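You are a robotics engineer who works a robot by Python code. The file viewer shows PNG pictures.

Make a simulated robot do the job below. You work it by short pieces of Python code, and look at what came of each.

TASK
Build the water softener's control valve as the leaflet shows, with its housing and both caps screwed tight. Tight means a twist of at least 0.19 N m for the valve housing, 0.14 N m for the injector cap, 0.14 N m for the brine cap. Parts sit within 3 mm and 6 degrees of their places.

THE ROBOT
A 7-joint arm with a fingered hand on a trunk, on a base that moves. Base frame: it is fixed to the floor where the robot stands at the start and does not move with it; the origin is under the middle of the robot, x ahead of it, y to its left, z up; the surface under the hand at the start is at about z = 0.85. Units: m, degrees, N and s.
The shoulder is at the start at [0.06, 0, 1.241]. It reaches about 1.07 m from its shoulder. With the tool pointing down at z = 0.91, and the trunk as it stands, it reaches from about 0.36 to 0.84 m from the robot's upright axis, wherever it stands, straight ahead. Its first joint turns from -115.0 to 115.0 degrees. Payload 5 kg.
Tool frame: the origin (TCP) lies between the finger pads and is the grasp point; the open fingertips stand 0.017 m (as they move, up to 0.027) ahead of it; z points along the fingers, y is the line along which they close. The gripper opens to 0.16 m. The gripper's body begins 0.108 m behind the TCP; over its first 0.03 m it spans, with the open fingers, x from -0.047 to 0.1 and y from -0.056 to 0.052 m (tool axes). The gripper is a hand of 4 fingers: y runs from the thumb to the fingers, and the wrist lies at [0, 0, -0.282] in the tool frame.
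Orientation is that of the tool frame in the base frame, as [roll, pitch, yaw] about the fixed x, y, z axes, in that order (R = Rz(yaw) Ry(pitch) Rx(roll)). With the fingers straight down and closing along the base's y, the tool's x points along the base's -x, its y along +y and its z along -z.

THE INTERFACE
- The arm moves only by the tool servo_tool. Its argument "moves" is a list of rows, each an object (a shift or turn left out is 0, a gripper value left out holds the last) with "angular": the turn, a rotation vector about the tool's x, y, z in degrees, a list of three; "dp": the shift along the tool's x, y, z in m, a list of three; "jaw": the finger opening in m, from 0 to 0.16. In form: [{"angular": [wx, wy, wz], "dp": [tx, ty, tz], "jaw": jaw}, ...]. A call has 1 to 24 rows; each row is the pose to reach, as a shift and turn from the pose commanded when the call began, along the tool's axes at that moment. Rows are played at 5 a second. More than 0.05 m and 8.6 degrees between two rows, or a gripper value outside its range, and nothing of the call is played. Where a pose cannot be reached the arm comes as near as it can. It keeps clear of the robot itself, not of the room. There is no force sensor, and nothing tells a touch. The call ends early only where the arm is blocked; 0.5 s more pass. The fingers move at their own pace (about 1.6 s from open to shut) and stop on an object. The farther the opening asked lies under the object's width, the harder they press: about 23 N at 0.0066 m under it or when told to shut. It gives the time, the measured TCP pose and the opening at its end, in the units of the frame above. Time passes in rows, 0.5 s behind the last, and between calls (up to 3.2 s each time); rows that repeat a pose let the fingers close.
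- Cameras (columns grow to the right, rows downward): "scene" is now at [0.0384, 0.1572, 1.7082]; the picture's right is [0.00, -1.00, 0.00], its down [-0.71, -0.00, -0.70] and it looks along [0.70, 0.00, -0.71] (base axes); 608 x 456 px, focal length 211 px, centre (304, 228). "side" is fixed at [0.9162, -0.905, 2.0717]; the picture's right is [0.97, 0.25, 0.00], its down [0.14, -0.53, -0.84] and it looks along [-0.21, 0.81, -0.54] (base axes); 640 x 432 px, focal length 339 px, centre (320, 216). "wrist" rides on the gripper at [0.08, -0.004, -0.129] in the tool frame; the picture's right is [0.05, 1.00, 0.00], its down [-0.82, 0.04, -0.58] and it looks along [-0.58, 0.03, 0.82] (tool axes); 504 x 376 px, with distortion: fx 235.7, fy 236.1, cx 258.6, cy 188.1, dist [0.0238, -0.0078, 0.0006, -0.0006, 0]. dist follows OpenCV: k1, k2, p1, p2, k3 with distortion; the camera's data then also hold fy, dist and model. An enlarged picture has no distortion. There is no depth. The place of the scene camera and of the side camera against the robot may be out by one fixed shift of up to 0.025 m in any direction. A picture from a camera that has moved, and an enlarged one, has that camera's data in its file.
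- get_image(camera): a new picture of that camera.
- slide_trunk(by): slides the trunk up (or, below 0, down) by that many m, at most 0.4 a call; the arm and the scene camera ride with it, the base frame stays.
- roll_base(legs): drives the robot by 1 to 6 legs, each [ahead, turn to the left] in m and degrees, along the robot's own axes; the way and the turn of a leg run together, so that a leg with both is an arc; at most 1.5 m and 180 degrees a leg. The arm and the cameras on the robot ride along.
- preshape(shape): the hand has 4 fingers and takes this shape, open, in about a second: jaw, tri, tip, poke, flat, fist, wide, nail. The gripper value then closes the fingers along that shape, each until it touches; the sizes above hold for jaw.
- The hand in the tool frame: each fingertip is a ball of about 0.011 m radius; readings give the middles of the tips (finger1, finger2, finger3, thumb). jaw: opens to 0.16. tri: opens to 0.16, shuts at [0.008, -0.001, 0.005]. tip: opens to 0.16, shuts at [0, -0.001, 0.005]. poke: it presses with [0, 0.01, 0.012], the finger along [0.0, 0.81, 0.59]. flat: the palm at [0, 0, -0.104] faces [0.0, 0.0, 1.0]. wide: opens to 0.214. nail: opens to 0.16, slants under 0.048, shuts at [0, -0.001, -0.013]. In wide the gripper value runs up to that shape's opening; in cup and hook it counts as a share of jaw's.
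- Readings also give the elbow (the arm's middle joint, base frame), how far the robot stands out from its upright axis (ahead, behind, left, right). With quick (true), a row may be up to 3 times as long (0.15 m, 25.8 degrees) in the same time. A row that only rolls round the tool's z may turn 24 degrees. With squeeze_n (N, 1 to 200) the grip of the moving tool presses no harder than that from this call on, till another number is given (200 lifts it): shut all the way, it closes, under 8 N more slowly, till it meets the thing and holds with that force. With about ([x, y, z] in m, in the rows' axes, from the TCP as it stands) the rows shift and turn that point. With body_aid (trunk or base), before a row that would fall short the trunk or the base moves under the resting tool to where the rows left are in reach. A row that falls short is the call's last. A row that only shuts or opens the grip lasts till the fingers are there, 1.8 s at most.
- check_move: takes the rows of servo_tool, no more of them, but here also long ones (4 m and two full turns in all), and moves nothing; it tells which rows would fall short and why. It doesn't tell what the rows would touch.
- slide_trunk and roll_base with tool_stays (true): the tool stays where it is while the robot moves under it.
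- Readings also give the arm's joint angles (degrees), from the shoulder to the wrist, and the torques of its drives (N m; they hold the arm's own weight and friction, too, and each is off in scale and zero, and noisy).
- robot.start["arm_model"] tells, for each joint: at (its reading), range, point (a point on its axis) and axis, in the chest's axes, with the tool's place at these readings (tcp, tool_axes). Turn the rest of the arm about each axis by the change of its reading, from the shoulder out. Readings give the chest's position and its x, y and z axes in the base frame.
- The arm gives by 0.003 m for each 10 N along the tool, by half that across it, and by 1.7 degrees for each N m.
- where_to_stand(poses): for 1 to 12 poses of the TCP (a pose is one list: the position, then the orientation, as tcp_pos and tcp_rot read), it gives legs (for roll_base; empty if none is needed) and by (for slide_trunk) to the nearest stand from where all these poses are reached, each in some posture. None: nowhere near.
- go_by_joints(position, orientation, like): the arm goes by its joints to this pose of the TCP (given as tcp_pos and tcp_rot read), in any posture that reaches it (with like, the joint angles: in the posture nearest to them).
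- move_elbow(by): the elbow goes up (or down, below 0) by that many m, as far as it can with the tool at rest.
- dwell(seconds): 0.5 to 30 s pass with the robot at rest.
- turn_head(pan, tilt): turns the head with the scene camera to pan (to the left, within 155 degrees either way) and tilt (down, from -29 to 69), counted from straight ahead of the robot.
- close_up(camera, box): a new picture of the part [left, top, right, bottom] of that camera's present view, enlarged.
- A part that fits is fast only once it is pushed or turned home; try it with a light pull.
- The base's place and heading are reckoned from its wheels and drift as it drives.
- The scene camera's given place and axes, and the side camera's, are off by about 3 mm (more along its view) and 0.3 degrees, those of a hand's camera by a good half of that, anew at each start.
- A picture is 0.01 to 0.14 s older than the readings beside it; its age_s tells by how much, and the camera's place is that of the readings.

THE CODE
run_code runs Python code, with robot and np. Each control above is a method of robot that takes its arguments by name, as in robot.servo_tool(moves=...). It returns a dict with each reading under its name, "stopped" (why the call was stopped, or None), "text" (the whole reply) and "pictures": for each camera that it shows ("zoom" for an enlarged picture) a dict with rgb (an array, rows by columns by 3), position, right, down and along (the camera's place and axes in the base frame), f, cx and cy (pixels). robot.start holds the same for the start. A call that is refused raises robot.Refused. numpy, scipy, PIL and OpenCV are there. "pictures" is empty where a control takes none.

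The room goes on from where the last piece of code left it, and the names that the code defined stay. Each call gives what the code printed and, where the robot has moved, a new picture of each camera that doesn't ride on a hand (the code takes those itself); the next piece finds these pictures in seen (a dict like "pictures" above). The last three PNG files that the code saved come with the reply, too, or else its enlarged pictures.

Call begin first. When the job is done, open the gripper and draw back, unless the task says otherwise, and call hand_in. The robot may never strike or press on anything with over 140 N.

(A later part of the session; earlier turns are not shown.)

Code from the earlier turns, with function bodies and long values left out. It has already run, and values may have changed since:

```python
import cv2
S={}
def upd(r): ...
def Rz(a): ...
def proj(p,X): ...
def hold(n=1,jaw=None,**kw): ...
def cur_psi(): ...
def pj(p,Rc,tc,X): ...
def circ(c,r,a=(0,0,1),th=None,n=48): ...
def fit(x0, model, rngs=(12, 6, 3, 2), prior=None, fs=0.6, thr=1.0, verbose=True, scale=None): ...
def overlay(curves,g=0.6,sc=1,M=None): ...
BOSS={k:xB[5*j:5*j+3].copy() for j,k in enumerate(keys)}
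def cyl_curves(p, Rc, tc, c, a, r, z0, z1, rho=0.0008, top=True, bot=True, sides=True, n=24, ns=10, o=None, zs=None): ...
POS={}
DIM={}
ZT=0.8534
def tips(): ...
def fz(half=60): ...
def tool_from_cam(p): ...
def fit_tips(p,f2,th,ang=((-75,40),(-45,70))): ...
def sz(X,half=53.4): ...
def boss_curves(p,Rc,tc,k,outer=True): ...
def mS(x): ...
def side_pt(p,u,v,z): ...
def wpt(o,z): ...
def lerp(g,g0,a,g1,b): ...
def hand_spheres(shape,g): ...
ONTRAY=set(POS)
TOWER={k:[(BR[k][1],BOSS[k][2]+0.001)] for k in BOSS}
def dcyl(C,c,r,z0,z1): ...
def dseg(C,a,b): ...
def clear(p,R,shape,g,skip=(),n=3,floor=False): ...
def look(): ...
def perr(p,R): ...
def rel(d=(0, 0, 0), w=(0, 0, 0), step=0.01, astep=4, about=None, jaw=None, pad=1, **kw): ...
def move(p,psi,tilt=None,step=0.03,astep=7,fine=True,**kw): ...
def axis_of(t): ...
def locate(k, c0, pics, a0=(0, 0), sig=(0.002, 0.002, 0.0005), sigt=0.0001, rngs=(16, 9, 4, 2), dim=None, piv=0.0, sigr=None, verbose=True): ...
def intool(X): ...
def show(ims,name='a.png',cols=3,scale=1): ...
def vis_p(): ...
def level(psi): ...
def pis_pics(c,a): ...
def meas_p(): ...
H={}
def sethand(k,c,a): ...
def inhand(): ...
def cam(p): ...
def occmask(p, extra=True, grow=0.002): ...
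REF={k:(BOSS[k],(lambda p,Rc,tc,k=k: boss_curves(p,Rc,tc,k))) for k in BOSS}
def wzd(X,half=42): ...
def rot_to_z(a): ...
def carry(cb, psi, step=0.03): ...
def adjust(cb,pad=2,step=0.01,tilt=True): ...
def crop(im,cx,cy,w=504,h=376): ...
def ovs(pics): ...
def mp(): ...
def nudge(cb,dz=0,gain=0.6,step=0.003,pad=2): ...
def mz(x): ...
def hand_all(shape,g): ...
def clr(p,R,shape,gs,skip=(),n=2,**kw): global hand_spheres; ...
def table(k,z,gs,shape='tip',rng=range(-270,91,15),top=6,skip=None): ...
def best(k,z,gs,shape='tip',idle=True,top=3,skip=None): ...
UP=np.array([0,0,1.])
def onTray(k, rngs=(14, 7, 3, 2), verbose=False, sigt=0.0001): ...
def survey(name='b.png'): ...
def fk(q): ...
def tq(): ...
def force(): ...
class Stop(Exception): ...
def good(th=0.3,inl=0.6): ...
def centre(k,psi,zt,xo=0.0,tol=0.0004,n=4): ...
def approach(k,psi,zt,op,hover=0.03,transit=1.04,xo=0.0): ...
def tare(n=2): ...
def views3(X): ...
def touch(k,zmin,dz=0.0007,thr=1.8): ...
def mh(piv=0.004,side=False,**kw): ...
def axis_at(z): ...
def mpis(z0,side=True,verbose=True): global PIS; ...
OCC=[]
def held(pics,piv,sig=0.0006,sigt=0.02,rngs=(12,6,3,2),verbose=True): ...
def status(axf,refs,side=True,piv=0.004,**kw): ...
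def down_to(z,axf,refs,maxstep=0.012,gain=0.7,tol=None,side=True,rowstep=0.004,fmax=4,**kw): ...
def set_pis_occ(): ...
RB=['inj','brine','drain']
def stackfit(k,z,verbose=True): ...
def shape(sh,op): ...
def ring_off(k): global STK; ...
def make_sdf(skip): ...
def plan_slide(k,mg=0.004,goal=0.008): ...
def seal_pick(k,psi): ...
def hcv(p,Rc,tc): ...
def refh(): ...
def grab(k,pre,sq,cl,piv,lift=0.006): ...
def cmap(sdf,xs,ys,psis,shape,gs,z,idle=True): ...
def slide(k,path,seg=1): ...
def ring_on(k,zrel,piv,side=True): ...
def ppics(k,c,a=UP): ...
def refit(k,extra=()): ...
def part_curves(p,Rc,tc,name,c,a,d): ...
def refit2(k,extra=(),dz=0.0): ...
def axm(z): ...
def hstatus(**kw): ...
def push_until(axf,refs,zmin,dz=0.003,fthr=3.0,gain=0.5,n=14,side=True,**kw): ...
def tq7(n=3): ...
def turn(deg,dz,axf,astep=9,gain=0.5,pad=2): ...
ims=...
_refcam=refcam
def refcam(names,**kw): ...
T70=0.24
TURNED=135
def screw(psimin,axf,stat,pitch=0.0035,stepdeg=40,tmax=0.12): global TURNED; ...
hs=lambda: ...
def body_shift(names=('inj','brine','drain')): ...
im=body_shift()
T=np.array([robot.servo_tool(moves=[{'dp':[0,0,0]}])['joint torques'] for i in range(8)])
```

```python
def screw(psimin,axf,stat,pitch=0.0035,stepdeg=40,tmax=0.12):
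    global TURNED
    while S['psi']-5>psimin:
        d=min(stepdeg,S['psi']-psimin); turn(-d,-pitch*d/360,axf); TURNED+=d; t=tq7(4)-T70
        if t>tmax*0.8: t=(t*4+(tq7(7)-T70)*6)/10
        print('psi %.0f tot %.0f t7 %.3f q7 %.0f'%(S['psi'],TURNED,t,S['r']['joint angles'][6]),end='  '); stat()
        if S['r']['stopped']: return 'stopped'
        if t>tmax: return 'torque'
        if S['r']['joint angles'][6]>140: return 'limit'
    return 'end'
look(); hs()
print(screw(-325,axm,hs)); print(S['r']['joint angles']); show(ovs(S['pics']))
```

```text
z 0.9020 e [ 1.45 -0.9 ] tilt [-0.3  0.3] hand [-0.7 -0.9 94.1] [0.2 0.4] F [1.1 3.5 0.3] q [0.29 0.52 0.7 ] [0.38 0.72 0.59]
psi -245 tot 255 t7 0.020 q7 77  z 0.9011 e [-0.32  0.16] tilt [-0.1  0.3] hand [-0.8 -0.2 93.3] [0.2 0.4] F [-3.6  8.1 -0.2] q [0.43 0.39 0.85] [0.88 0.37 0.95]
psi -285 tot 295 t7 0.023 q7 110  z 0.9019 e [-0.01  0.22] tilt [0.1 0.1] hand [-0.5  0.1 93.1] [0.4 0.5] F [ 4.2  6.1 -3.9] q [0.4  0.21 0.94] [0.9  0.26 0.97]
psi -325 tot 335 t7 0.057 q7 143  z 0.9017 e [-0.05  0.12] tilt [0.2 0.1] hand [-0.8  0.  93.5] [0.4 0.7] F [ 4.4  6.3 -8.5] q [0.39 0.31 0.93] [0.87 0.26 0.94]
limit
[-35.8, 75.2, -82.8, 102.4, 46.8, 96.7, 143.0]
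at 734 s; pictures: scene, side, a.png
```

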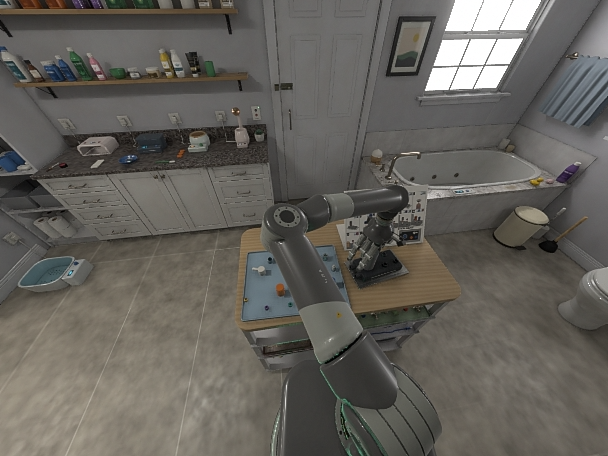

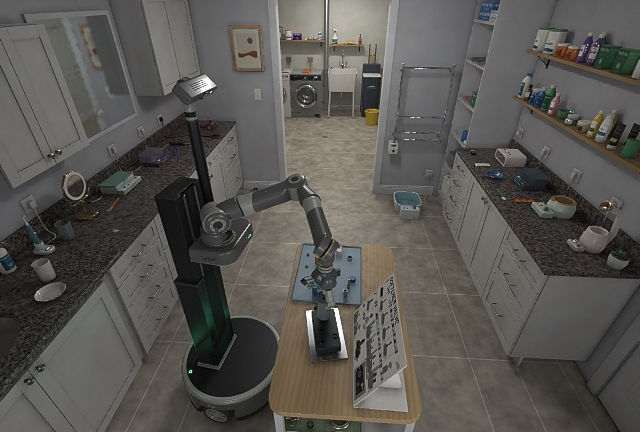

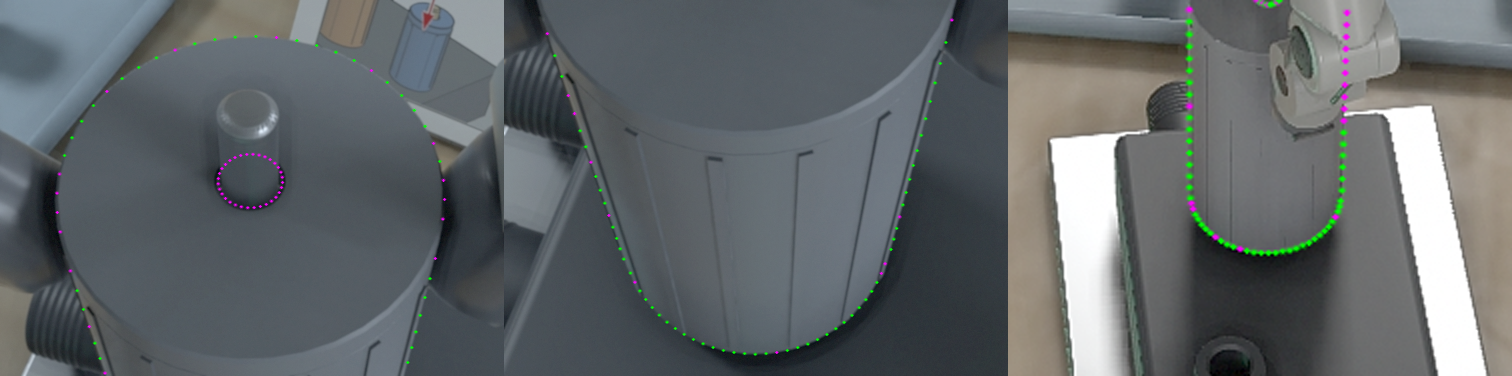

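```python
LOG=[]
_upd=upd
def upd(r):
    if 'joint angles' in r: LOG.append((r['t'],r['joint angles'],r['joint torques'],bool(H.get('k')),S.get('p',[0,0,0])[2]))
    return _upd(r)
def onbody(k,c0,refs,rngs=(12,6,3,2),side=True,verbose=True,sig=(0.0006,0.0006,0.002)):
    refcam(refs,verbose=False); pics=ppics(k,c0)+([sz(c0)] if side else [])
    for p in pics:
        m=occmask(p,False,0.001).astype(np.uint8); Rc,tc=cam(p)
        for (pc,pa,r,z0,z1) in OCC:
            zt=c0[2]+DIM[k][1]
            if z1>zt:
                P=np.vstack([circ(pc+pa*(zz-pc[2])/pa[2],r,pa,n=24)[0] for zz in(zt+0.001,z1)]); cv2.fillConvexPoly(m,cv2.convexHull(pj(p,Rc,tc,P).astype(np.int32)),1)
        p['occ']=m>0
    c,a=locate(k,c0,pics,sig=sig,sigt=0.01,rngs=rngs,verbose=verbose); S['pics']=pics; return c,a
def rewind(k,psi,op,zt,axf,refs,pre,cl,sq):
    c,a=inhand(); c=axf(c[2]); hold(3,jaw=op,squeeze_n=200); H.clear(); look()
    while S['psi']<psi-1:
        d=min(100,psi-S['psi']); rel((c+[0,0,zt]-S['p'])*0.7,[0,0,d],astep=8,pad=1); S['psi']=cur_psi() if d<1 else S['psi']+d; S['psi']=cur_psi()
    for i in range(3):
        c,a=onbody(k,c,refs,verbose=False); good(0.12,0.55); e=c+[0,0,zt]-S['p']; print('  z %.4f'%c[2],np.round(c[:2],4),'tilt',np.round(np.degrees(a[:2]),2),'e',np.round(e*1000,1),np.round(level(psi),2))
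        if np.linalg.norm(e)<0.0007 or i==2: break
        rel(e*0.7,level(psi)*(1 if i==0 else 0),pad=2)
    tare(2); hold(2,jaw=pre); hold(4,jaw=cl,squeeze_n=6); hold(3,jaw=cl,squeeze_n=sq); look(); sethand(k,c,a); print(tips(),S['r']['joint angles'])
try:
    rewind('house',20,0.075,0.094,axm,RB,0.062,0.035,15); hs(); print(tq7(6))
    print(screw(-260,axm,hs,pitch=0.003))
except Stop as e: print('STOP',e)
show(ovs(S['pics']))
```

```text
z 0.9013 [0.6797 0.053 ] tilt [0.17 0.15] e [0.2 0.5 0.7] [-0.12 -1.13  0.23]
  z 0.9014 [0.6797 0.053 ] tilt [0.21 0.05] e [-0.1  0.7 -0.3] [-0.24 -0.12  0.27]
  z 0.9013 [0.6797 0.053 ] tilt [0.09 0.06] e [-0.1 -0.4  0. ] [-0.19 -0.09  0.33]
gap 0.0475 f2 [0.0004 0.0345 0.0067] th [-0.0001 -0.0374  0.0042] idle [0.0961 0.096 ] [11.6, 34.2, -4.8, 103.4, -8.9, 49.9, -139.4]
z 0.9013 e [-0.01 -0.01] tilt [0.2 0.1] hand [ 0.3 -0.4 93.6] [-0.2  0.2] F [ 1.  -0.9 -2.8] q [0.36 0.33 0.93] [0.85 0.18 0.98]
0.25333333333333335
psi -20 tot 375 t7 0.062 q7 -106  z 0.9010 e [-0.04 -0.22] tilt [ 0.2 -0.2] hand [ 0.1 -0.2 93.8] [-0.2  0.3] F [ 4.1  0.1 -3.7] q [0.37 0.31 0.94] [0.21 0.15 0.98]
psi -60 tot 415 t7 0.010 q7 -73  z 0.9008 e [-0.29 -0.4 ] tilt [ 0.2 -0.3] hand [ 0.2 -0.3 93.4] [-0.4  0.4] F [1.1 1.1 1. ] q [0.4  0.42 0.83] [0.32 0.41 0.89]
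psi -100 tot 455 t7 0.025 q7 -40  z 0.9005 e [-0.14 -0.09] tilt [ 0.  -0.3] hand [ 0.1 -0.4 93.2] [-0.2  0.5] F [ 0.4 -1.2 -1.5] q [0.41 0.31 0.93] [0.21 0.41 0.93]
psi -140 tot 495 t7 -0.040 q7 -7  z 0.8998 e [-0.38 -0.05] tilt [0.  0.2] hand [ 0.2 -0.2 93.2] [0.  0.5] F [ 1.6 -1.  -3.1] q [0.33 0.36 0.8 ] [0.26 0.16 0.92]
psi -180 tot 535 t7 0.018 q7 24  z 0.8994 e [ 1.3  -0.88] tilt [-0.1  0.1] hand [ 0.4 -0.2 93.2] [-0.   0.6] F [ 2.2 -0.9 -3.6] q [0.28 0.5  0.84] [0.36 0.83 0.6 ]
psi -220 tot 575 t7 0.000 q7 56  z 0.8994 e [-0.17  0.3 ] tilt [ 0.2 -0. ] hand [ 0.8 -0.3 92.8] [-0.2  0.7] F [-1.7  1.1 -5.7] q [0.41 0.32 0.84] [0.88 0.22 0.94]
psi -260 tot 615 t7 0.043 q7 89  z 0.8993 e [-0.18  0.27] tilt [ 0.2 -0.1] hand [ 0.8  0.  92.6] [-0.   0.7] F [ -2.    0.9 -10.1] q [0.43 0.23 0.9 ] [0.71 0.25 0.99]
end
at 770 s; pictures: scene, side, a.png
```

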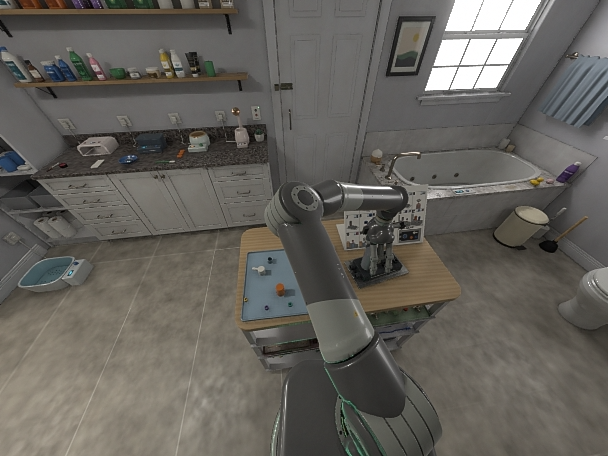

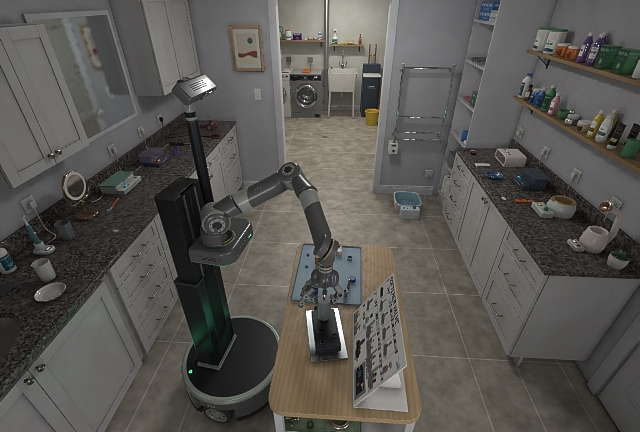

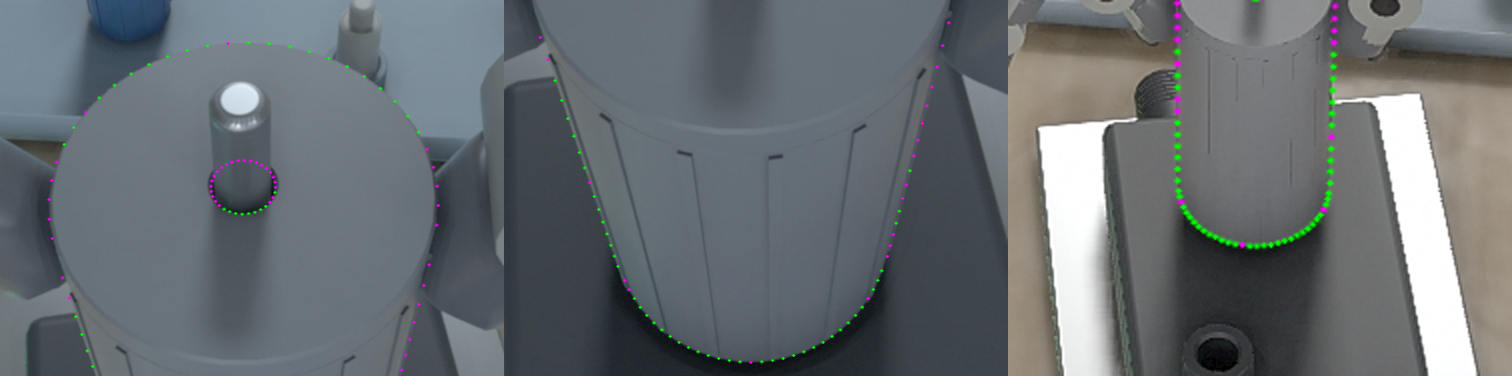

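```python
try:
    rewind('house',20,0.075,0.094,axm,RB,0.062,0.035,15); hs(); print(tq7(6))
    print(screw(-260,axm,hs,pitch=0.0028,stepdeg=28))
except Stop as e: print('STOP',e)
show(ovs(S['pics']))
```

```text
z 0.8991 [0.6797 0.0529] tilt [0.1  0.15] e [-1.9 -1.  -0.1] [-0.43 -0.2  -0.08]
  z 0.8992 [0.6798 0.053 ] tilt [0.29 0.11] e [ 0.1  0.5 -0.1] [-0.14 -0.24  0.5 ]
gap 0.0489 f2 [0.     0.0343 0.0062] th [ 0.0003 -0.0376  0.0045] idle [0.0957 0.0952] [11.9, 34.4, -4.5, 103.4, -9.2, 49.6, -138.8]
z 0.8991 e [-0.03  0.01] tilt [0.4 0.1] hand [-0.3  0.1 93.8] [-0.2  0.2] F [-0.7 -0.2 -3.1] q [0.39 0.34 0.87] [0.82 0.15 0.97]
0.21666666666666667
psi -9 tot 643 t7 -0.022 q7 -115  z 0.8988 e [-0.07 -0.13] tilt [ 0.2 -0.1] hand [ 0.4 -0.  93.4] [-0.5  0.2] F [ 0.4  0.7 -0.2] q [0.37 0.49 0.79] [0.49 0.16 0.94]
psi -36 tot 671 t7 0.045 q7 -92  z 0.8986 e [ 0.15 -0.49] tilt [ 0.2 -0.3] hand [-0.6  0.3 94. ] [-0.3  0. ] F [ 2.5  0.1 -0.6] q [0.43 0.35 0.92] [0.2  0.23 1.  ]
psi -65 tot 699 t7 0.065 q7 -69  z 0.8985 e [-0.19 -0.51] tilt [ 0.2 -0.5] hand [-0.4  0.1 93.8] [-0.5  0.3] F [ 2.8 -1.5 -2.4] q [0.41 0.25 0.92] [0.33 0.37 0.86]
psi -92 tot 727 t7 0.037 q7 -47  z 0.8982 e [-0.09 -0.34] tilt [ 0.  -0.5] hand [-0.4 -0.  93.7] [-0.4  0.3] F [-0.2 -1.1 -3.9] q [0.41 0.28 0.88] [0.41 0.25 0.94]
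psi -120 tot 755 t7 0.060 q7 -24  z 0.8978 e [-0.17 -0.38] tilt [-0.1 -0.5] hand [-0.4 -0.1 94.4] [-0.5  0.4] F [-0.4  1.4 -7.7] q [0.39 0.35 0.83] [0.26 0.26 0.95]
psi -149 tot 783 t7 -0.005 q7 -2  z 0.8970 e [-0.09 -0.16] tilt [-0.3 -0.3] hand [-0.5 -0.3 94.5] [-0.5  0.3] F [ -4.7   2.  -10.3] q [0.29 0.43 0.88] [0.47 0.21 0.91]
psi -177 tot 811 t7 0.073 q7 21  z 0.8969 e [-0.31 -0.01] tilt [-0.5  0. ] hand [-0.9 -0.1 94.7] [-0.4  0.3] F [-5.3  2.9 -9.1] q [0.27 0.48 0.87] [0.68 0.22 0.96]
psi -204 tot 839 t7 0.068 q7 43  z 0.8968 e [-0.06  0.27] tilt [-0.3  0.4] hand [-0.4  0.1 94.3] [-0.4  0.1] F [ -2.8   2.5 -10.9] q [0.31 0.45 0.8 ] [0.84 0.24 0.95]
psi -232 tot 867 t7 0.050 q7 66  z 0.8980 e [0.98 0.8 ] tilt [-0.3  0.5] hand [-1.   0.3 94.5] [-0.4  0. ] F [-1.6  6.1 -9.9] q [0.42 0.53 0.67] [0.32 0.93 0.55]
psi -260 tot 894 t7 0.013 q7 89  z 0.8961 e [ 0.06 -0.03] tilt [-0.1  0.6] hand [-1.2  0.3 94.9] [-0.2  0.3] F [ -1.9   4.  -15.2] q [0.4  0.43 0.87] [0.88 0.28 0.99]
end
at 810 s; pictures: scene, side, a.png
```

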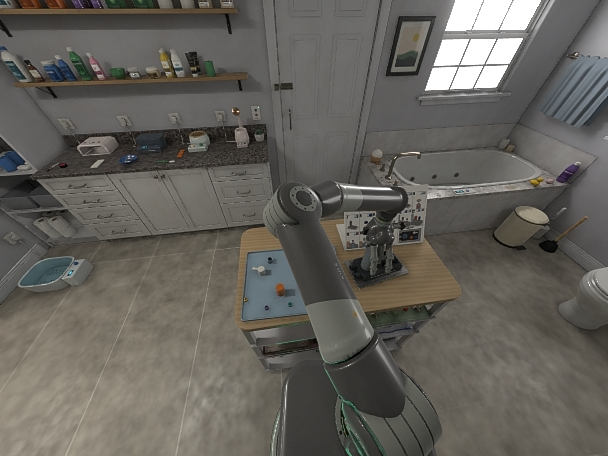

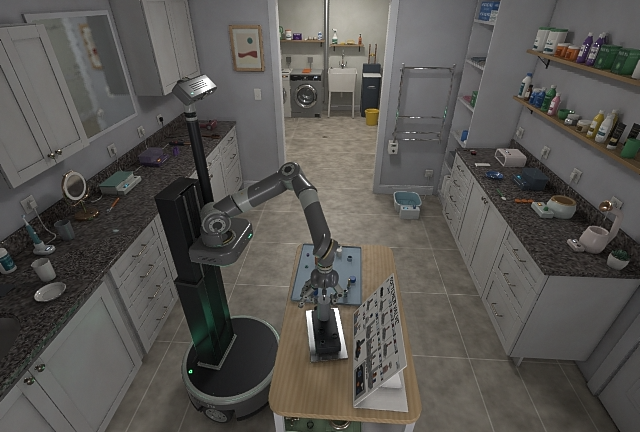

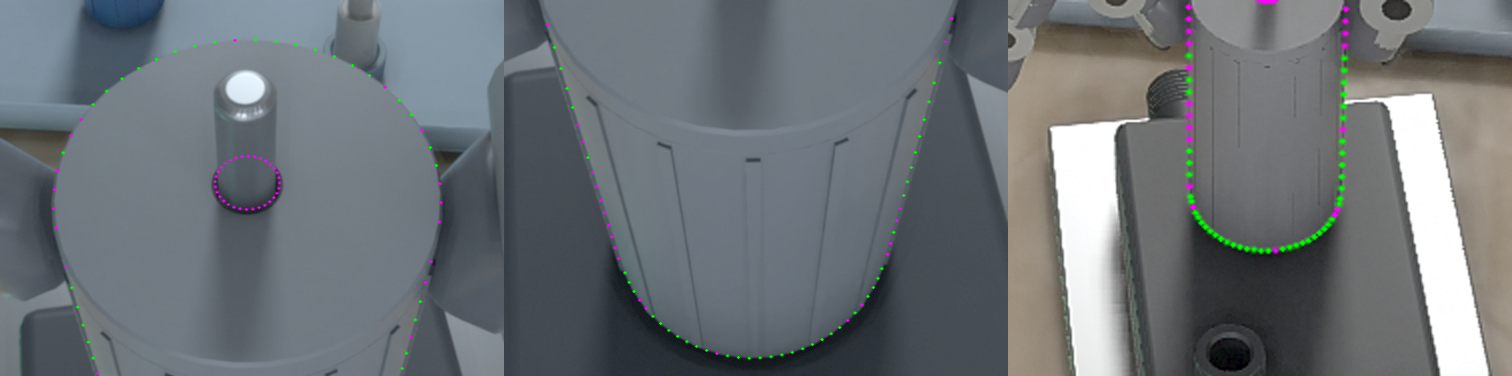

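```python
try:
    rewind('house',20,0.075,0.094,axm,RB,0.062,0.035,15); hs(); print(tq7(6))
    print(screw(-250,axm,hs,pitch=0.003,stepdeg=15,tmax=0.13))
except Stop as e: print('STOP',e)
show(ovs(S['pics'])); body_shift();
```

```text
z 0.8967 [0.6797 0.0529] tilt [0.03 0.08] e [-0.4  1.5  1.5] [-0.25 -0.21  0.06]
  z 0.8968 [0.6797 0.053 ] tilt [0.11 0.05] e [-0.9  0.4  0.8] [-0.2  -0.36  0.14]
  z 0.8970 [0.6797 0.053 ] tilt [0.16 0.03] e [ 0.2  0.6 -0.3] [-0.29 -0.37  0.13]
gap 0.0480 f2 [0.0002 0.0338 0.0064] th [-0.0006 -0.0364  0.004 ] idle [0.0969 0.0959] [12.1, 34.6, -4.2, 103.3, -9.3, 49.6, -139.3]
z 0.8968 e [-0.02 -0.07] tilt [0.3 0. ] hand [-0.7 -0.4 94.2] [-0.   0.3] F [-0.3 -1.8 -3.3] q [0.38 0.23 0.9 ] [0.82 0.18 0.97]
0.24333333333333332
psi 5 tot 909 t7 0.093 q7 -126  z 0.8969 e [-0.01 -0.13] tilt [ 0.2 -0. ] hand [-0.7 -0.7 94.1] [0.  0.4] F [ 2.  -3.  -3.4] q [0.38 0.28 0.9 ] [0.57 0.15 0.93]
psi -10 tot 924 t7 -0.030 q7 -114  z 0.8965 e [ 0.07 -0.2 ] tilt [ 0.3 -0. ] hand [-0.6 -0.4 94.4] [-0.   0.3] F [-0.7 -1.4 -3.6] q [0.38 0.33 0.9 ] [0.39 0.12 0.95]
psi -25 tot 939 t7 0.038 q7 -102  z 0.8964 e [-0.07 -0.43] tilt [ 0.2 -0.2] hand [-0.7 -0.7 94.4] [-0.1  0.3] F [ 0.3 -2.2 -2.6] q [0.38 0.3  0.87] [0.24 0.26 0.96]
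psi -40 tot 954 t7 0.003 q7 -89  z 0.8962 e [-0.14 -0.54] tilt [ 0.2 -0.3] hand [-0.4 -0.2 94.1] [-0.3  0.1] F [-0.8 -0.3  0.3] q [0.41 0.27 0.92] [0.2  0.24 0.98]
psi -55 tot 969 t7 0.058 q7 -77  z 0.8962 e [-0.19 -0.3 ] tilt [ 0.1 -0.4] hand [-0.4 -0.5 93.9] [-0.3  0.3] F [ 0.6  0.2 -0. ] q [0.45 0.22 0.92] [0.36 0.39 0.83]
psi -70 tot 984 t7 0.008 q7 -66  z 0.8960 e [ 0.05 -0.25] tilt [ 0.  -0.3] hand [-0.5 -0.6 94.1] [-0.2  0.4] F [-0.3  0.2 -4.6] q [0.43 0.22 0.93] [0.4  0.26 0.95]
psi -85 tot 999 t7 0.025 q7 -53  z 0.8963 e [-0.87 -0.54] tilt [ 0.  -0.4] hand [-0.5  0.7 94.3] [-0.1  0.4] F [-0.6  1.3 -4.1] q [0.44 0.55 0.72] [0.5  0.28 0.94]
psi -100 tot 1014 t7 0.050 q7 -40  z 0.8956 e [-0.33 -0.9 ] tilt [-0.1 -0.5] hand [-0.3 -0.4 94.9] [-0.6  0.6] F [ 2.2  1.7 -4.4] q [0.41 0.39 0.82] [0.26 0.29 0.91]
psi -115 tot 1029 t7 0.065 q7 -28  z 0.8957 e [-0.23 -0.71] tilt [-0.1 -0.7] hand [-0.3 -0.3 95.2] [-0.7  0.4] F [ 1.5  2.  -5. ] q [0.38 0.29 0.85] [0.25 0.28 0.93]
psi -130 tot 1044 t7 0.010 q7 -16  z 0.8952 e [-0.26 -0.51] tilt [-0.2 -0.3] hand [-0.3 -0.5 94.8] [-0.5  0.5] F [-0.2  1.8 -4. ] q [0.32 0.26 0.9 ] [0.27 0.21 0.95]
psi -145 tot 1059 t7 0.103 q7 -4  z 0.8951 e [-0.35 -0.54] tilt [-0.2 -0.2] hand [-0.4 -0.5 94.8] [-0.3  0.5] F [ 0.2  3.8 -3.4] q [0.33 0.18 0.92] [0.27 0.18 0.97]
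psi -160 tot 1074 t7 0.243 q7 8  z 0.8950 e [-0.1 -0.2] tilt [-0.1 -0.1] hand [-0.2 -0.7 94.4] [-0.2  0.5] F [-0.   4.5 -4.2] q [0.3  0.23 0.92] [0.8  0.2  0.97]
torque
body shift mm [-0.08 -0.04] deg 0.01 [0.8  0.24 0.86]
at 853 s; pictures: scene, side, a.png
```

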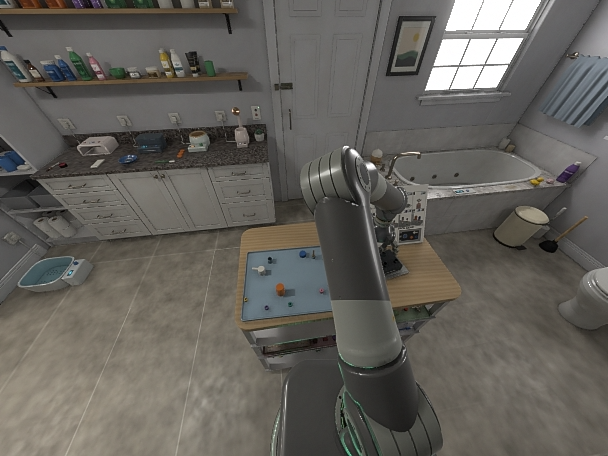

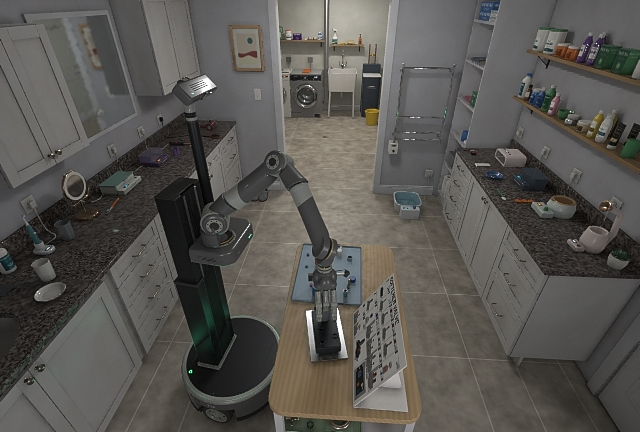

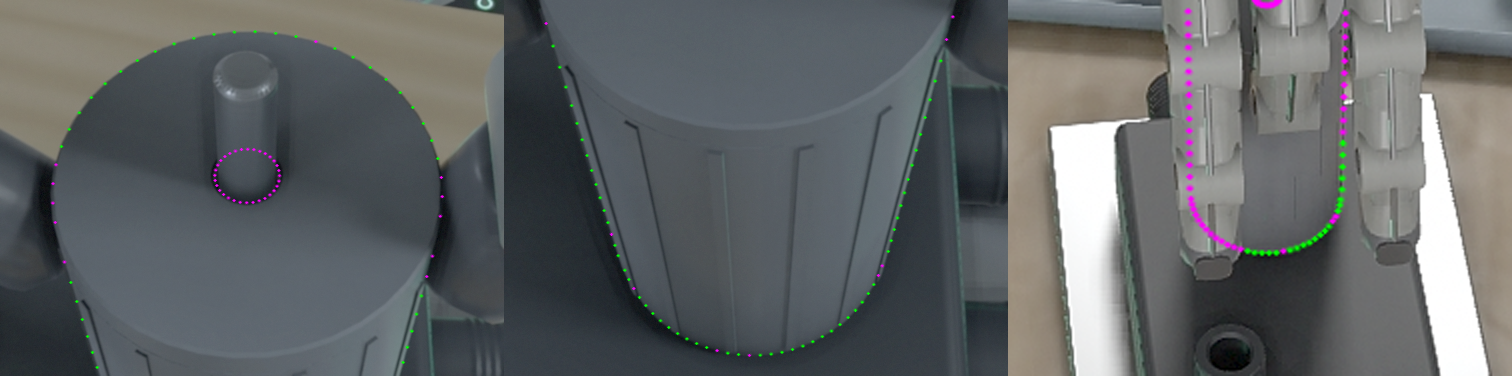

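```python
def tighten(axf,stat,target,stepdeg=4,n=8):
    global TURNED
    ims=[]
    for i in range(n):
        t=tq7(10)-T70; print('psi %.1f tot %.0f torque %.3f'%(cur_psi(),TURNED,t),end='  '); stat(); ims.append(ovs(S['pics'])[-2])
        if t>target: break
        turn(-stepdeg,0,axf,astep=2,gain=0.3); TURNED+=stepdeg
    return ims
ims=tighten(axm,hs,0.34); body_shift(); show(ims)
```

```text
psi -159.6 tot 1074 torque 0.267  z 0.8951 e [-0.07 -0.17] tilt [-0.  -0.1] hand [-0.2 -0.7 94.3] [-0.1  0.5] F [-0.   4.5 -4.2] q [0.28 0.14 0.93] [0.79 0.21 0.96]
psi -163.5 tot 1078 torque 0.328  z 0.8953 e [-0.14 -0.32] tilt [ 0.1 -0.1] hand [-0.4 -0.8 94.1] [0.  0.5] F [-0.6  4.8 -1. ] q [0.29 0.26 0.9 ] [0.75 0.21 0.96]
psi -167.5 tot 1082 torque 0.351  z 0.8954 e [-0.29 -0.2 ] tilt [ 0.1 -0. ] hand [-0.2 -0.8 94.2] [0.  0.5] F [-0.1  4.8 -3.9] q [0.28 0.28 0.88] [0.68 0.21 0.97]
body shift mm [-0.07 -0.02] deg -0.01 [0.85 0.23 0.87]
at 862 s; pictures: scene, side, a.png
```

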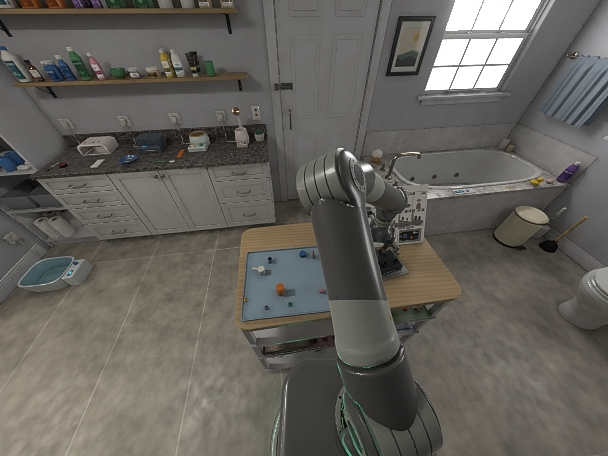

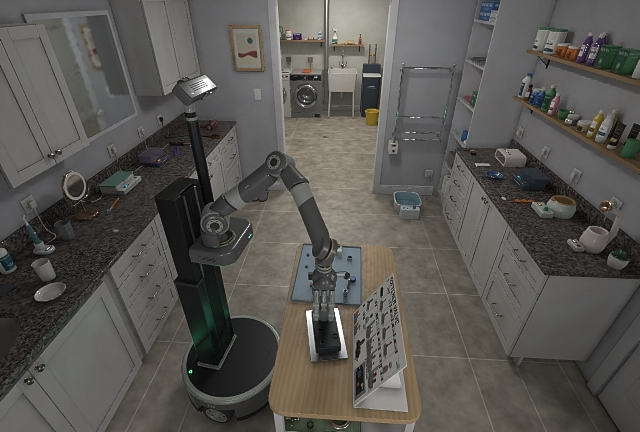

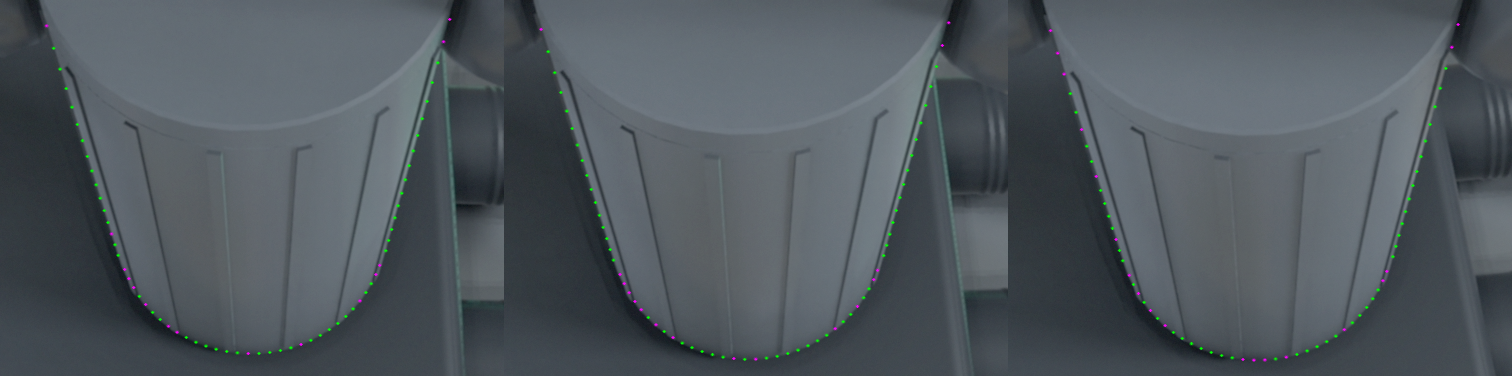

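```python
hold(3,jaw=0.075,squeeze_n=200); H.clear(); print('zero',tq7(10))
rel([0,0,0.075],step=0.012)
TOWER['main']=[(0.0278,0.9975),(0.004,1.0195)]
move([0.68,0.08,1.09],-10,fine=False)
refcam(RB); c,a=onbody('house',axm(0.895),RB); HOUSE=(c,a); ims=ovs(S['pics'])
# rod top
def rod_curves(p,Rc,tc,c): return cyl_curves(p,Rc,tc,np.r_[c[:2],c[2]-0.02],UP,0.0039,0,0.02,rho=0.001,bot=False,ns=8,n=14)
def rodfit(side=True):
    c0=np.array(S.get('rod',axm(1.0195))); pics=[wzd(c0-[0,0,0.008],42)]+([sz(c0)] if side else [])
    for p in pics: p['occ']=occmask(p,True,0.001)
    m=lambda x: sum([rod_curves(p,*cam(p),x) for p in pics],[])
    x=fit(c0,m,rngs=(10,5,2),prior=lambda x:(x-c0)/[0.0006,0.0006,0.0006],scale=1e-3,verbose=False); S['ov']=overlay(m(x),M=S['M']); print('rod',x,np.round(S['q'],2)); S['rod']=x; return pics
pics=rodfit(); show(ims+ovs(pics))
best('knob',ZT+0.0202,[0.045,0.028]); 
```

```text
zero 0.261
at [0.679  0.0816 1.0922] err [ 1.  -1.6 -2.2] [0.09 0.05 0.23] q [-2.5, 25.9, -18.6, 101.7, -7.2, 63.1, -115.0]
ref ['inj', 'brine', 'drain'] [ 0.81 -0.2  -0.62 -0.22  0.52 -0.07] q [0.52 0.2  0.89]
house c [0.6797 0.0534 0.8953] tilt [ 0.21 -0.33] dr 0.04 q [0.51 0.37 0.93] sd [0.08 0.07 0.15] [0.07 0.06]
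rod [0.6803 0.0529 1.0189] [0.62 0.92 0.59]
knob tip idle-in -220: 4 screen/f1in | -145: 11 rim/f1in | -115: 4 rim/f20 | -50: 3 rim/f20 | 25: 10 brass/th0 | 40: 13 rim/th0
at 875 s; pictures: scene, side, a.png
```

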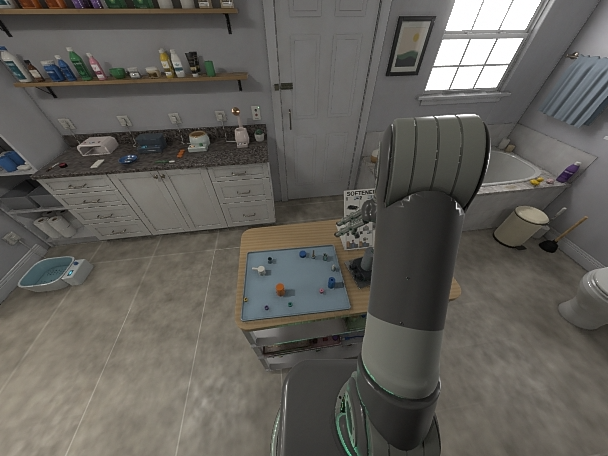

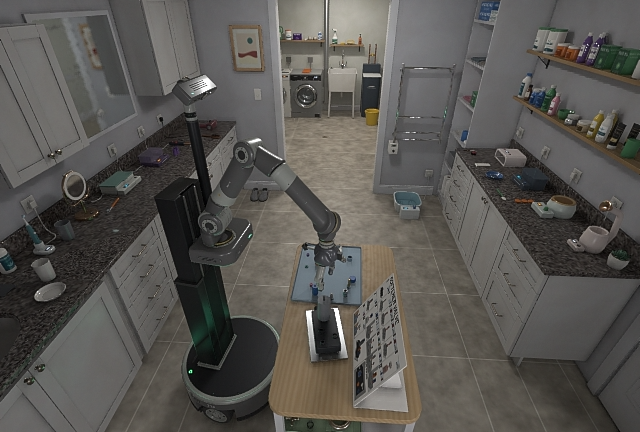

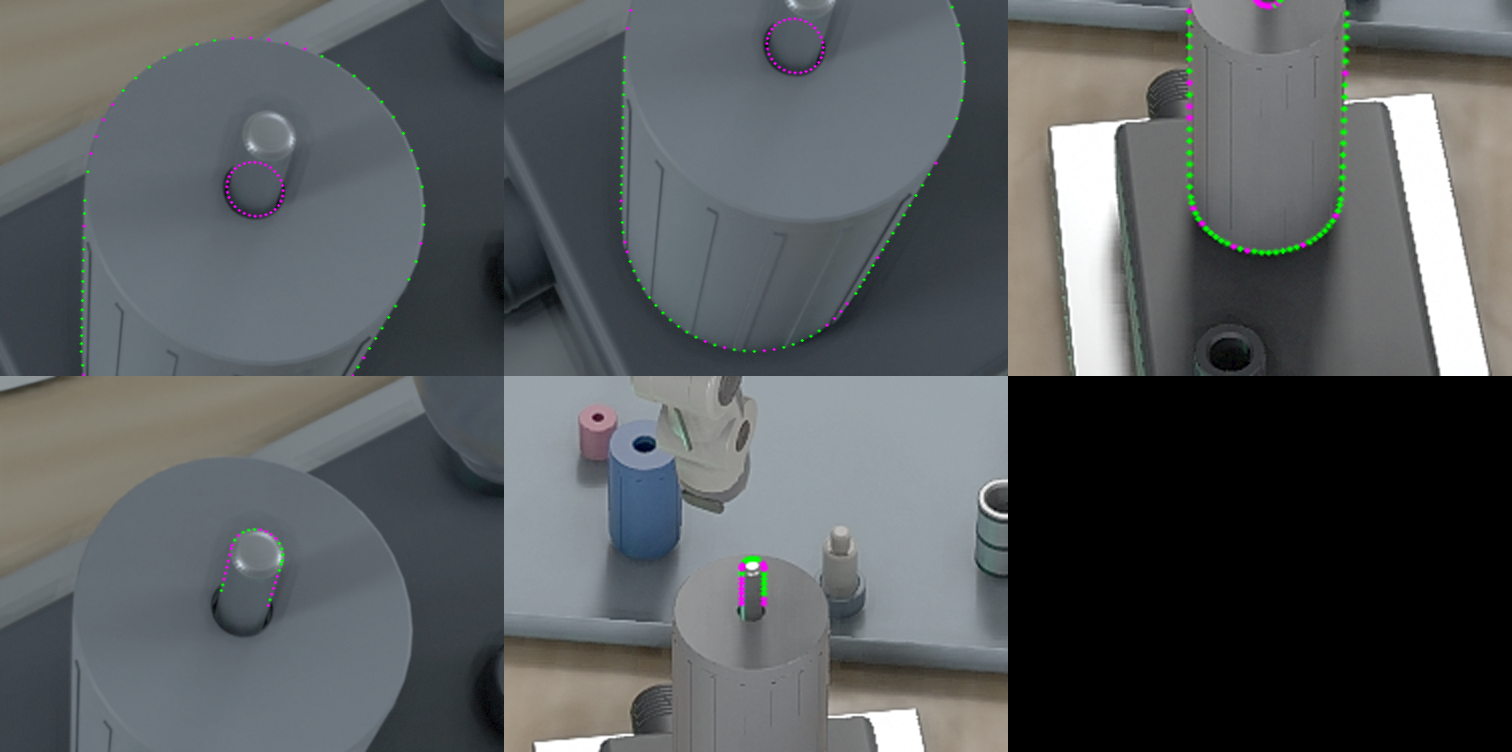

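```python
try:
    shape('tip',0.046); OCC.clear()
    approach('knob',38,0.0202,0.046,transit=1.07)
    refit2('knob',S['pics'])
    grab('knob',0.038,7,0.016,0.015,lift=0.01)
    show(S['g_ims']+views3(POS['knob'])[:1])
except Stop as e: print('STOP',e); show(ovs(S['pics'])+views3(S['p']))
```

```text
at [0.7576 0.3482 1.0682] err [ 0.1 -0.2  1.8] [ 0.26  0.14 -0.  ] q [-16.6, 38.9, -4.4, 82.1, -16.1, 69.3, -133.5]
high [-1.4  0.1  0.2] [0.83 0.23 0.88]
at [0.7583 0.3469 0.9027] err [-0.6  1.1  0.9] [-0.18  0.01 -0.02] q [-15.4, 52.8, -2.9, 84.1, -9.5, 50.3, -128.2]
hover [ 0.8 -1.8 -0.1] [0.83 0.2  0.94]
 e [ 0.19 -0.4  -4.89] lev [-0.24 -0.17 -0.01] q [0.7  0.41 0.86] F [-0.3  0.4 -0.3]
 e [-0.16  0.2  -0.65] lev [-0.18  0.06 -0.05] q [0.62 0.38 0.78] F [-0.1  0.2 -0.2]
 e [-0.07  0.33 -1.  ] lev [-0.17  0.08 -0.05] q [0.67 0.38 0.84] F [-0.   0.5 -0.4]
 e [-0.17  0.13  0.18] lev [-0.23 -0.11 -0.  ] q [0.7  0.53 0.79] F [ 0.   0.4 -0.2]
knob 4 [0.7575 0.348  0.8535] [16.41 20.05] rho,hc [1.41 0.8 ] [0.81 0.2  0.95]
closed gap 0.0301 f2 [0.0002 0.0243 0.0055] th [-0.0002 -0.0269  0.004 ] idle [0.0944 0.0954] [-0.3 -0.1 -0.3]
  on tray: hand [ 0.3 -0.1 19.6] [0.1 0.3] [0.5  0.36 0.8 ]
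knob c [0.7572 0.3474 0.865 ] tilt [-1.13 -0.06] dr -0.00 q [0.56 0.28 0.85] sd [0.24 0.22 0.35] [1.1  1.11]
   hand c [ 0.26 -0.15 19.56] a [0.89 0.84] gap 0.0301 f2 [0.0002 0.0243 0.0055] th [-0.0002 -0.0269  0.004 ] idle [0.0944 0.0954]
at 892 s; pictures: scene, side, a.png
```

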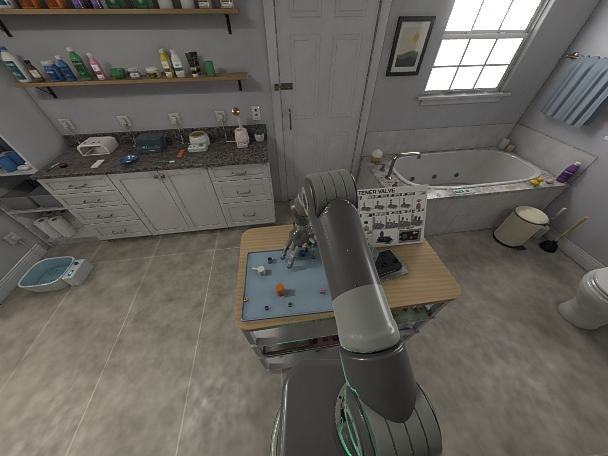

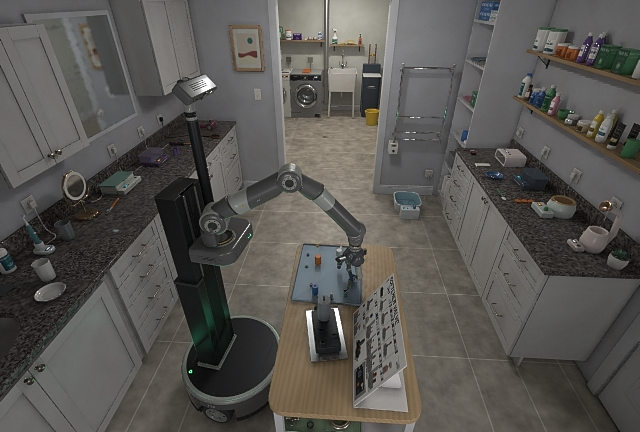

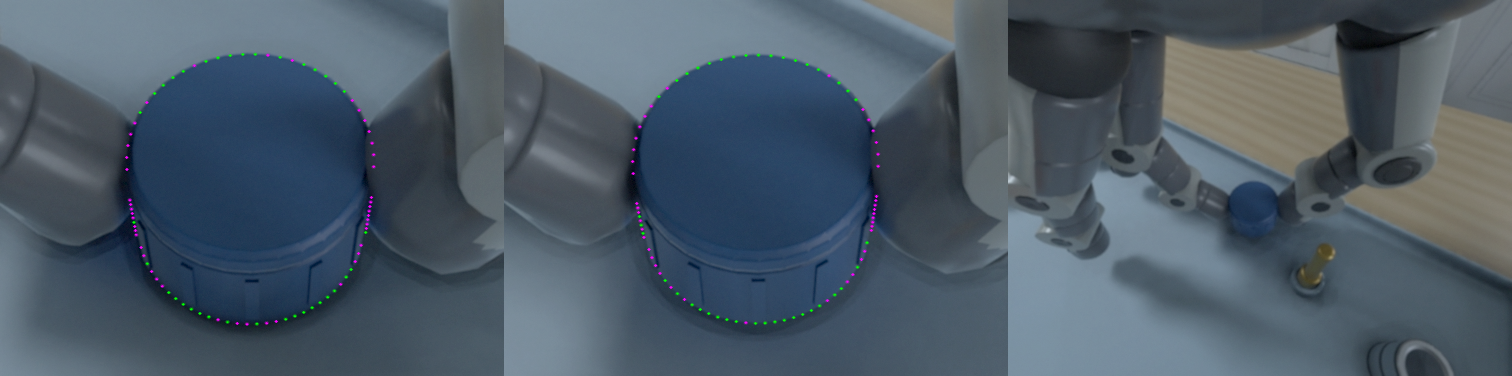

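```python
HOUSE=(np.array([0.6797,0.0531,0.8952]),axis_of([0.003,-0.003]))
def hcurves(p,Rc,tc):
    cv=part_curves(p,Rc,tc,'house',HOUSE[0],HOUSE[1],DIM['house'])[:4]; return cv
REF['house']=(HOUSE[0]+[0,0,0.075],hcurves,0.042)
def axr(z): return np.array([0.6801,0.0529,z])
RK=['house','inj','brine','drain']; kk=dict(piv=0.015,sig=0.0004,sigt=0.008)
try:
    ONTRAY.discard('knob'); rel([0,0,0.05],step=0.008); rel([0,0,0.14],step=0.02)
    carry(axr(1.05),-12); mh(0.015,sig=0.0005,sigt=0.01); carry(axr(1.03),-12,step=0.01); tare(2)
    status(axr,RK,**kk)
    down_to(1.0215,axr,RK,tol=0.0005,**kk); ims=ovs(S['pics'])+S['ovr'][:1]; tare(3)
    print(push_until(axr,RK,0.997,dz=0.003,fthr=3.5,**kk)); show(ims+ovs(S['pics']))
except Stop as e: print('STOP',e); show(ovs(S['pics'])+views3(S['p']))
```

```text
at [0.6811 0.0531 1.073 ] err [-0.5 -0.5 -3.5] [ 0.28 -0.2  -0.17] q [0.6, 28.9, -19.1, 100.0, -5.3, 63.2, -117.9]
knob c [0.6807 0.0532 1.0535] tilt [ 0.14 -0.1 ] dr -0.01 q [0.54 0.22 0.93] sd [0.18 0.08 0.29] [0.54 0.43]
   hand c [ 0.03 -0.18 19.57] a [0.86 0.45] gap 0.0301 f2 [0.0002 0.0243 0.0055] th [-0.0002 -0.0269  0.004 ] idle [0.0944 0.0954]
at [0.6811 0.0518 1.0488] err [-0.7  1.1  0.7] [-0.02 -0.14 -0.08] q [1.4, 31.0, -18.3, 100.7, -3.6, 60.0, -117.6]
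z 1.0296 e [-1.43  1.5 ] tilt [ 0.2 -0.2] hand [-0.  -0.2 19.8] [0.8 0.3] F [ 0.4 -0.   0. ] q [0.38 0.3  0.87] [0.55 0.2  0.89]
z 1.0207 e [1.03 0.41] tilt [ 0.3 -0.4] hand [-0.1 -0.1 19.9] [0.7 0.1] F [ 1.  -0.2 -1.2] q [0.4  0.35 0.85] [0.52 0.19 0.85]
z 1.0219 e [-0.29  0.41] tilt [ 0.3 -0.5] hand [-0.1 -0.1 19.9] [ 0.6 -0. ] F [ 0.5  0.3 -0.5] q [0.37 0.36 0.83] [0.54 0.21 0.85]
z 1.0217 e [-0.24  0.42] tilt [ 0.4 -0.7] hand [-0.1 -0.1 20. ] [ 0.5 -0.1] F [0.5 0.  0.2] q [0.4  0.42 0.83] [0.53 0.18 0.85]
z 1.0189 e [-0.38 -0.68] tilt [ 0.5 -0.7] hand [-0.1 -0.1 19.9] [ 0.4 -0.2] F [ 0.   0.1 -0.3] q [0.41 0.44 0.85] [0.54 0.17 0.87]
z 1.0155 e [ 0.61 -0.59] tilt [ 0.5 -0.7] hand [-0.1 -0.1 19.9] [ 0.3 -0.2] F [ 0.5 -0.1 -0.6] q [0.43 0.31 0.93] [0.51 0.21 0.86]
z 1.0126 e [-0.49  0.15] tilt [ 0.6 -0.8] hand [ 0.  -0.1 19.8] [ 0.2 -0.2] F [ 0.5 -0.2 -0.6] q [0.4  0.34 0.85] [0.54 0.17 0.86]
z 1.0096 e [0.57 0.13] tilt [ 0.6 -0.9] hand [ 0.  -0.1 19.8] [ 0.2 -0.3] F [-0.1 -0.  -1.5] q [0.39 0.34 0.81] [0.52 0.19 0.86]
z 1.0068 e [ 0.74 -0.22] tilt [ 0.6 -0.9] hand [-0.  -0.1 19.9] [ 0.2 -0.2] F [ 0.1  0.3 -0.2] q [0.38 0.34 0.83] [0.54 0.19 0.85]
z 1.0043 e [-0.49 -0.38] tilt [ 0.7 -0.8] hand [-0.1 -0.  19.7] [ 0.1 -0.2] F [0.3 0.  2.6] q [0.36 0.38 0.83] [0.52 0.18 0.89]
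z 1.0037 e [-1.   -0.35] tilt [ 0.8 -0.8] hand [-0.2  0.  19.1] [-0.1 -0.2] F [0.  0.2 6.9] q [0.37 0.47 0.8 ] [0.54 0.17 0.86]
force
at 910 s; pictures: scene, side, a.png
```

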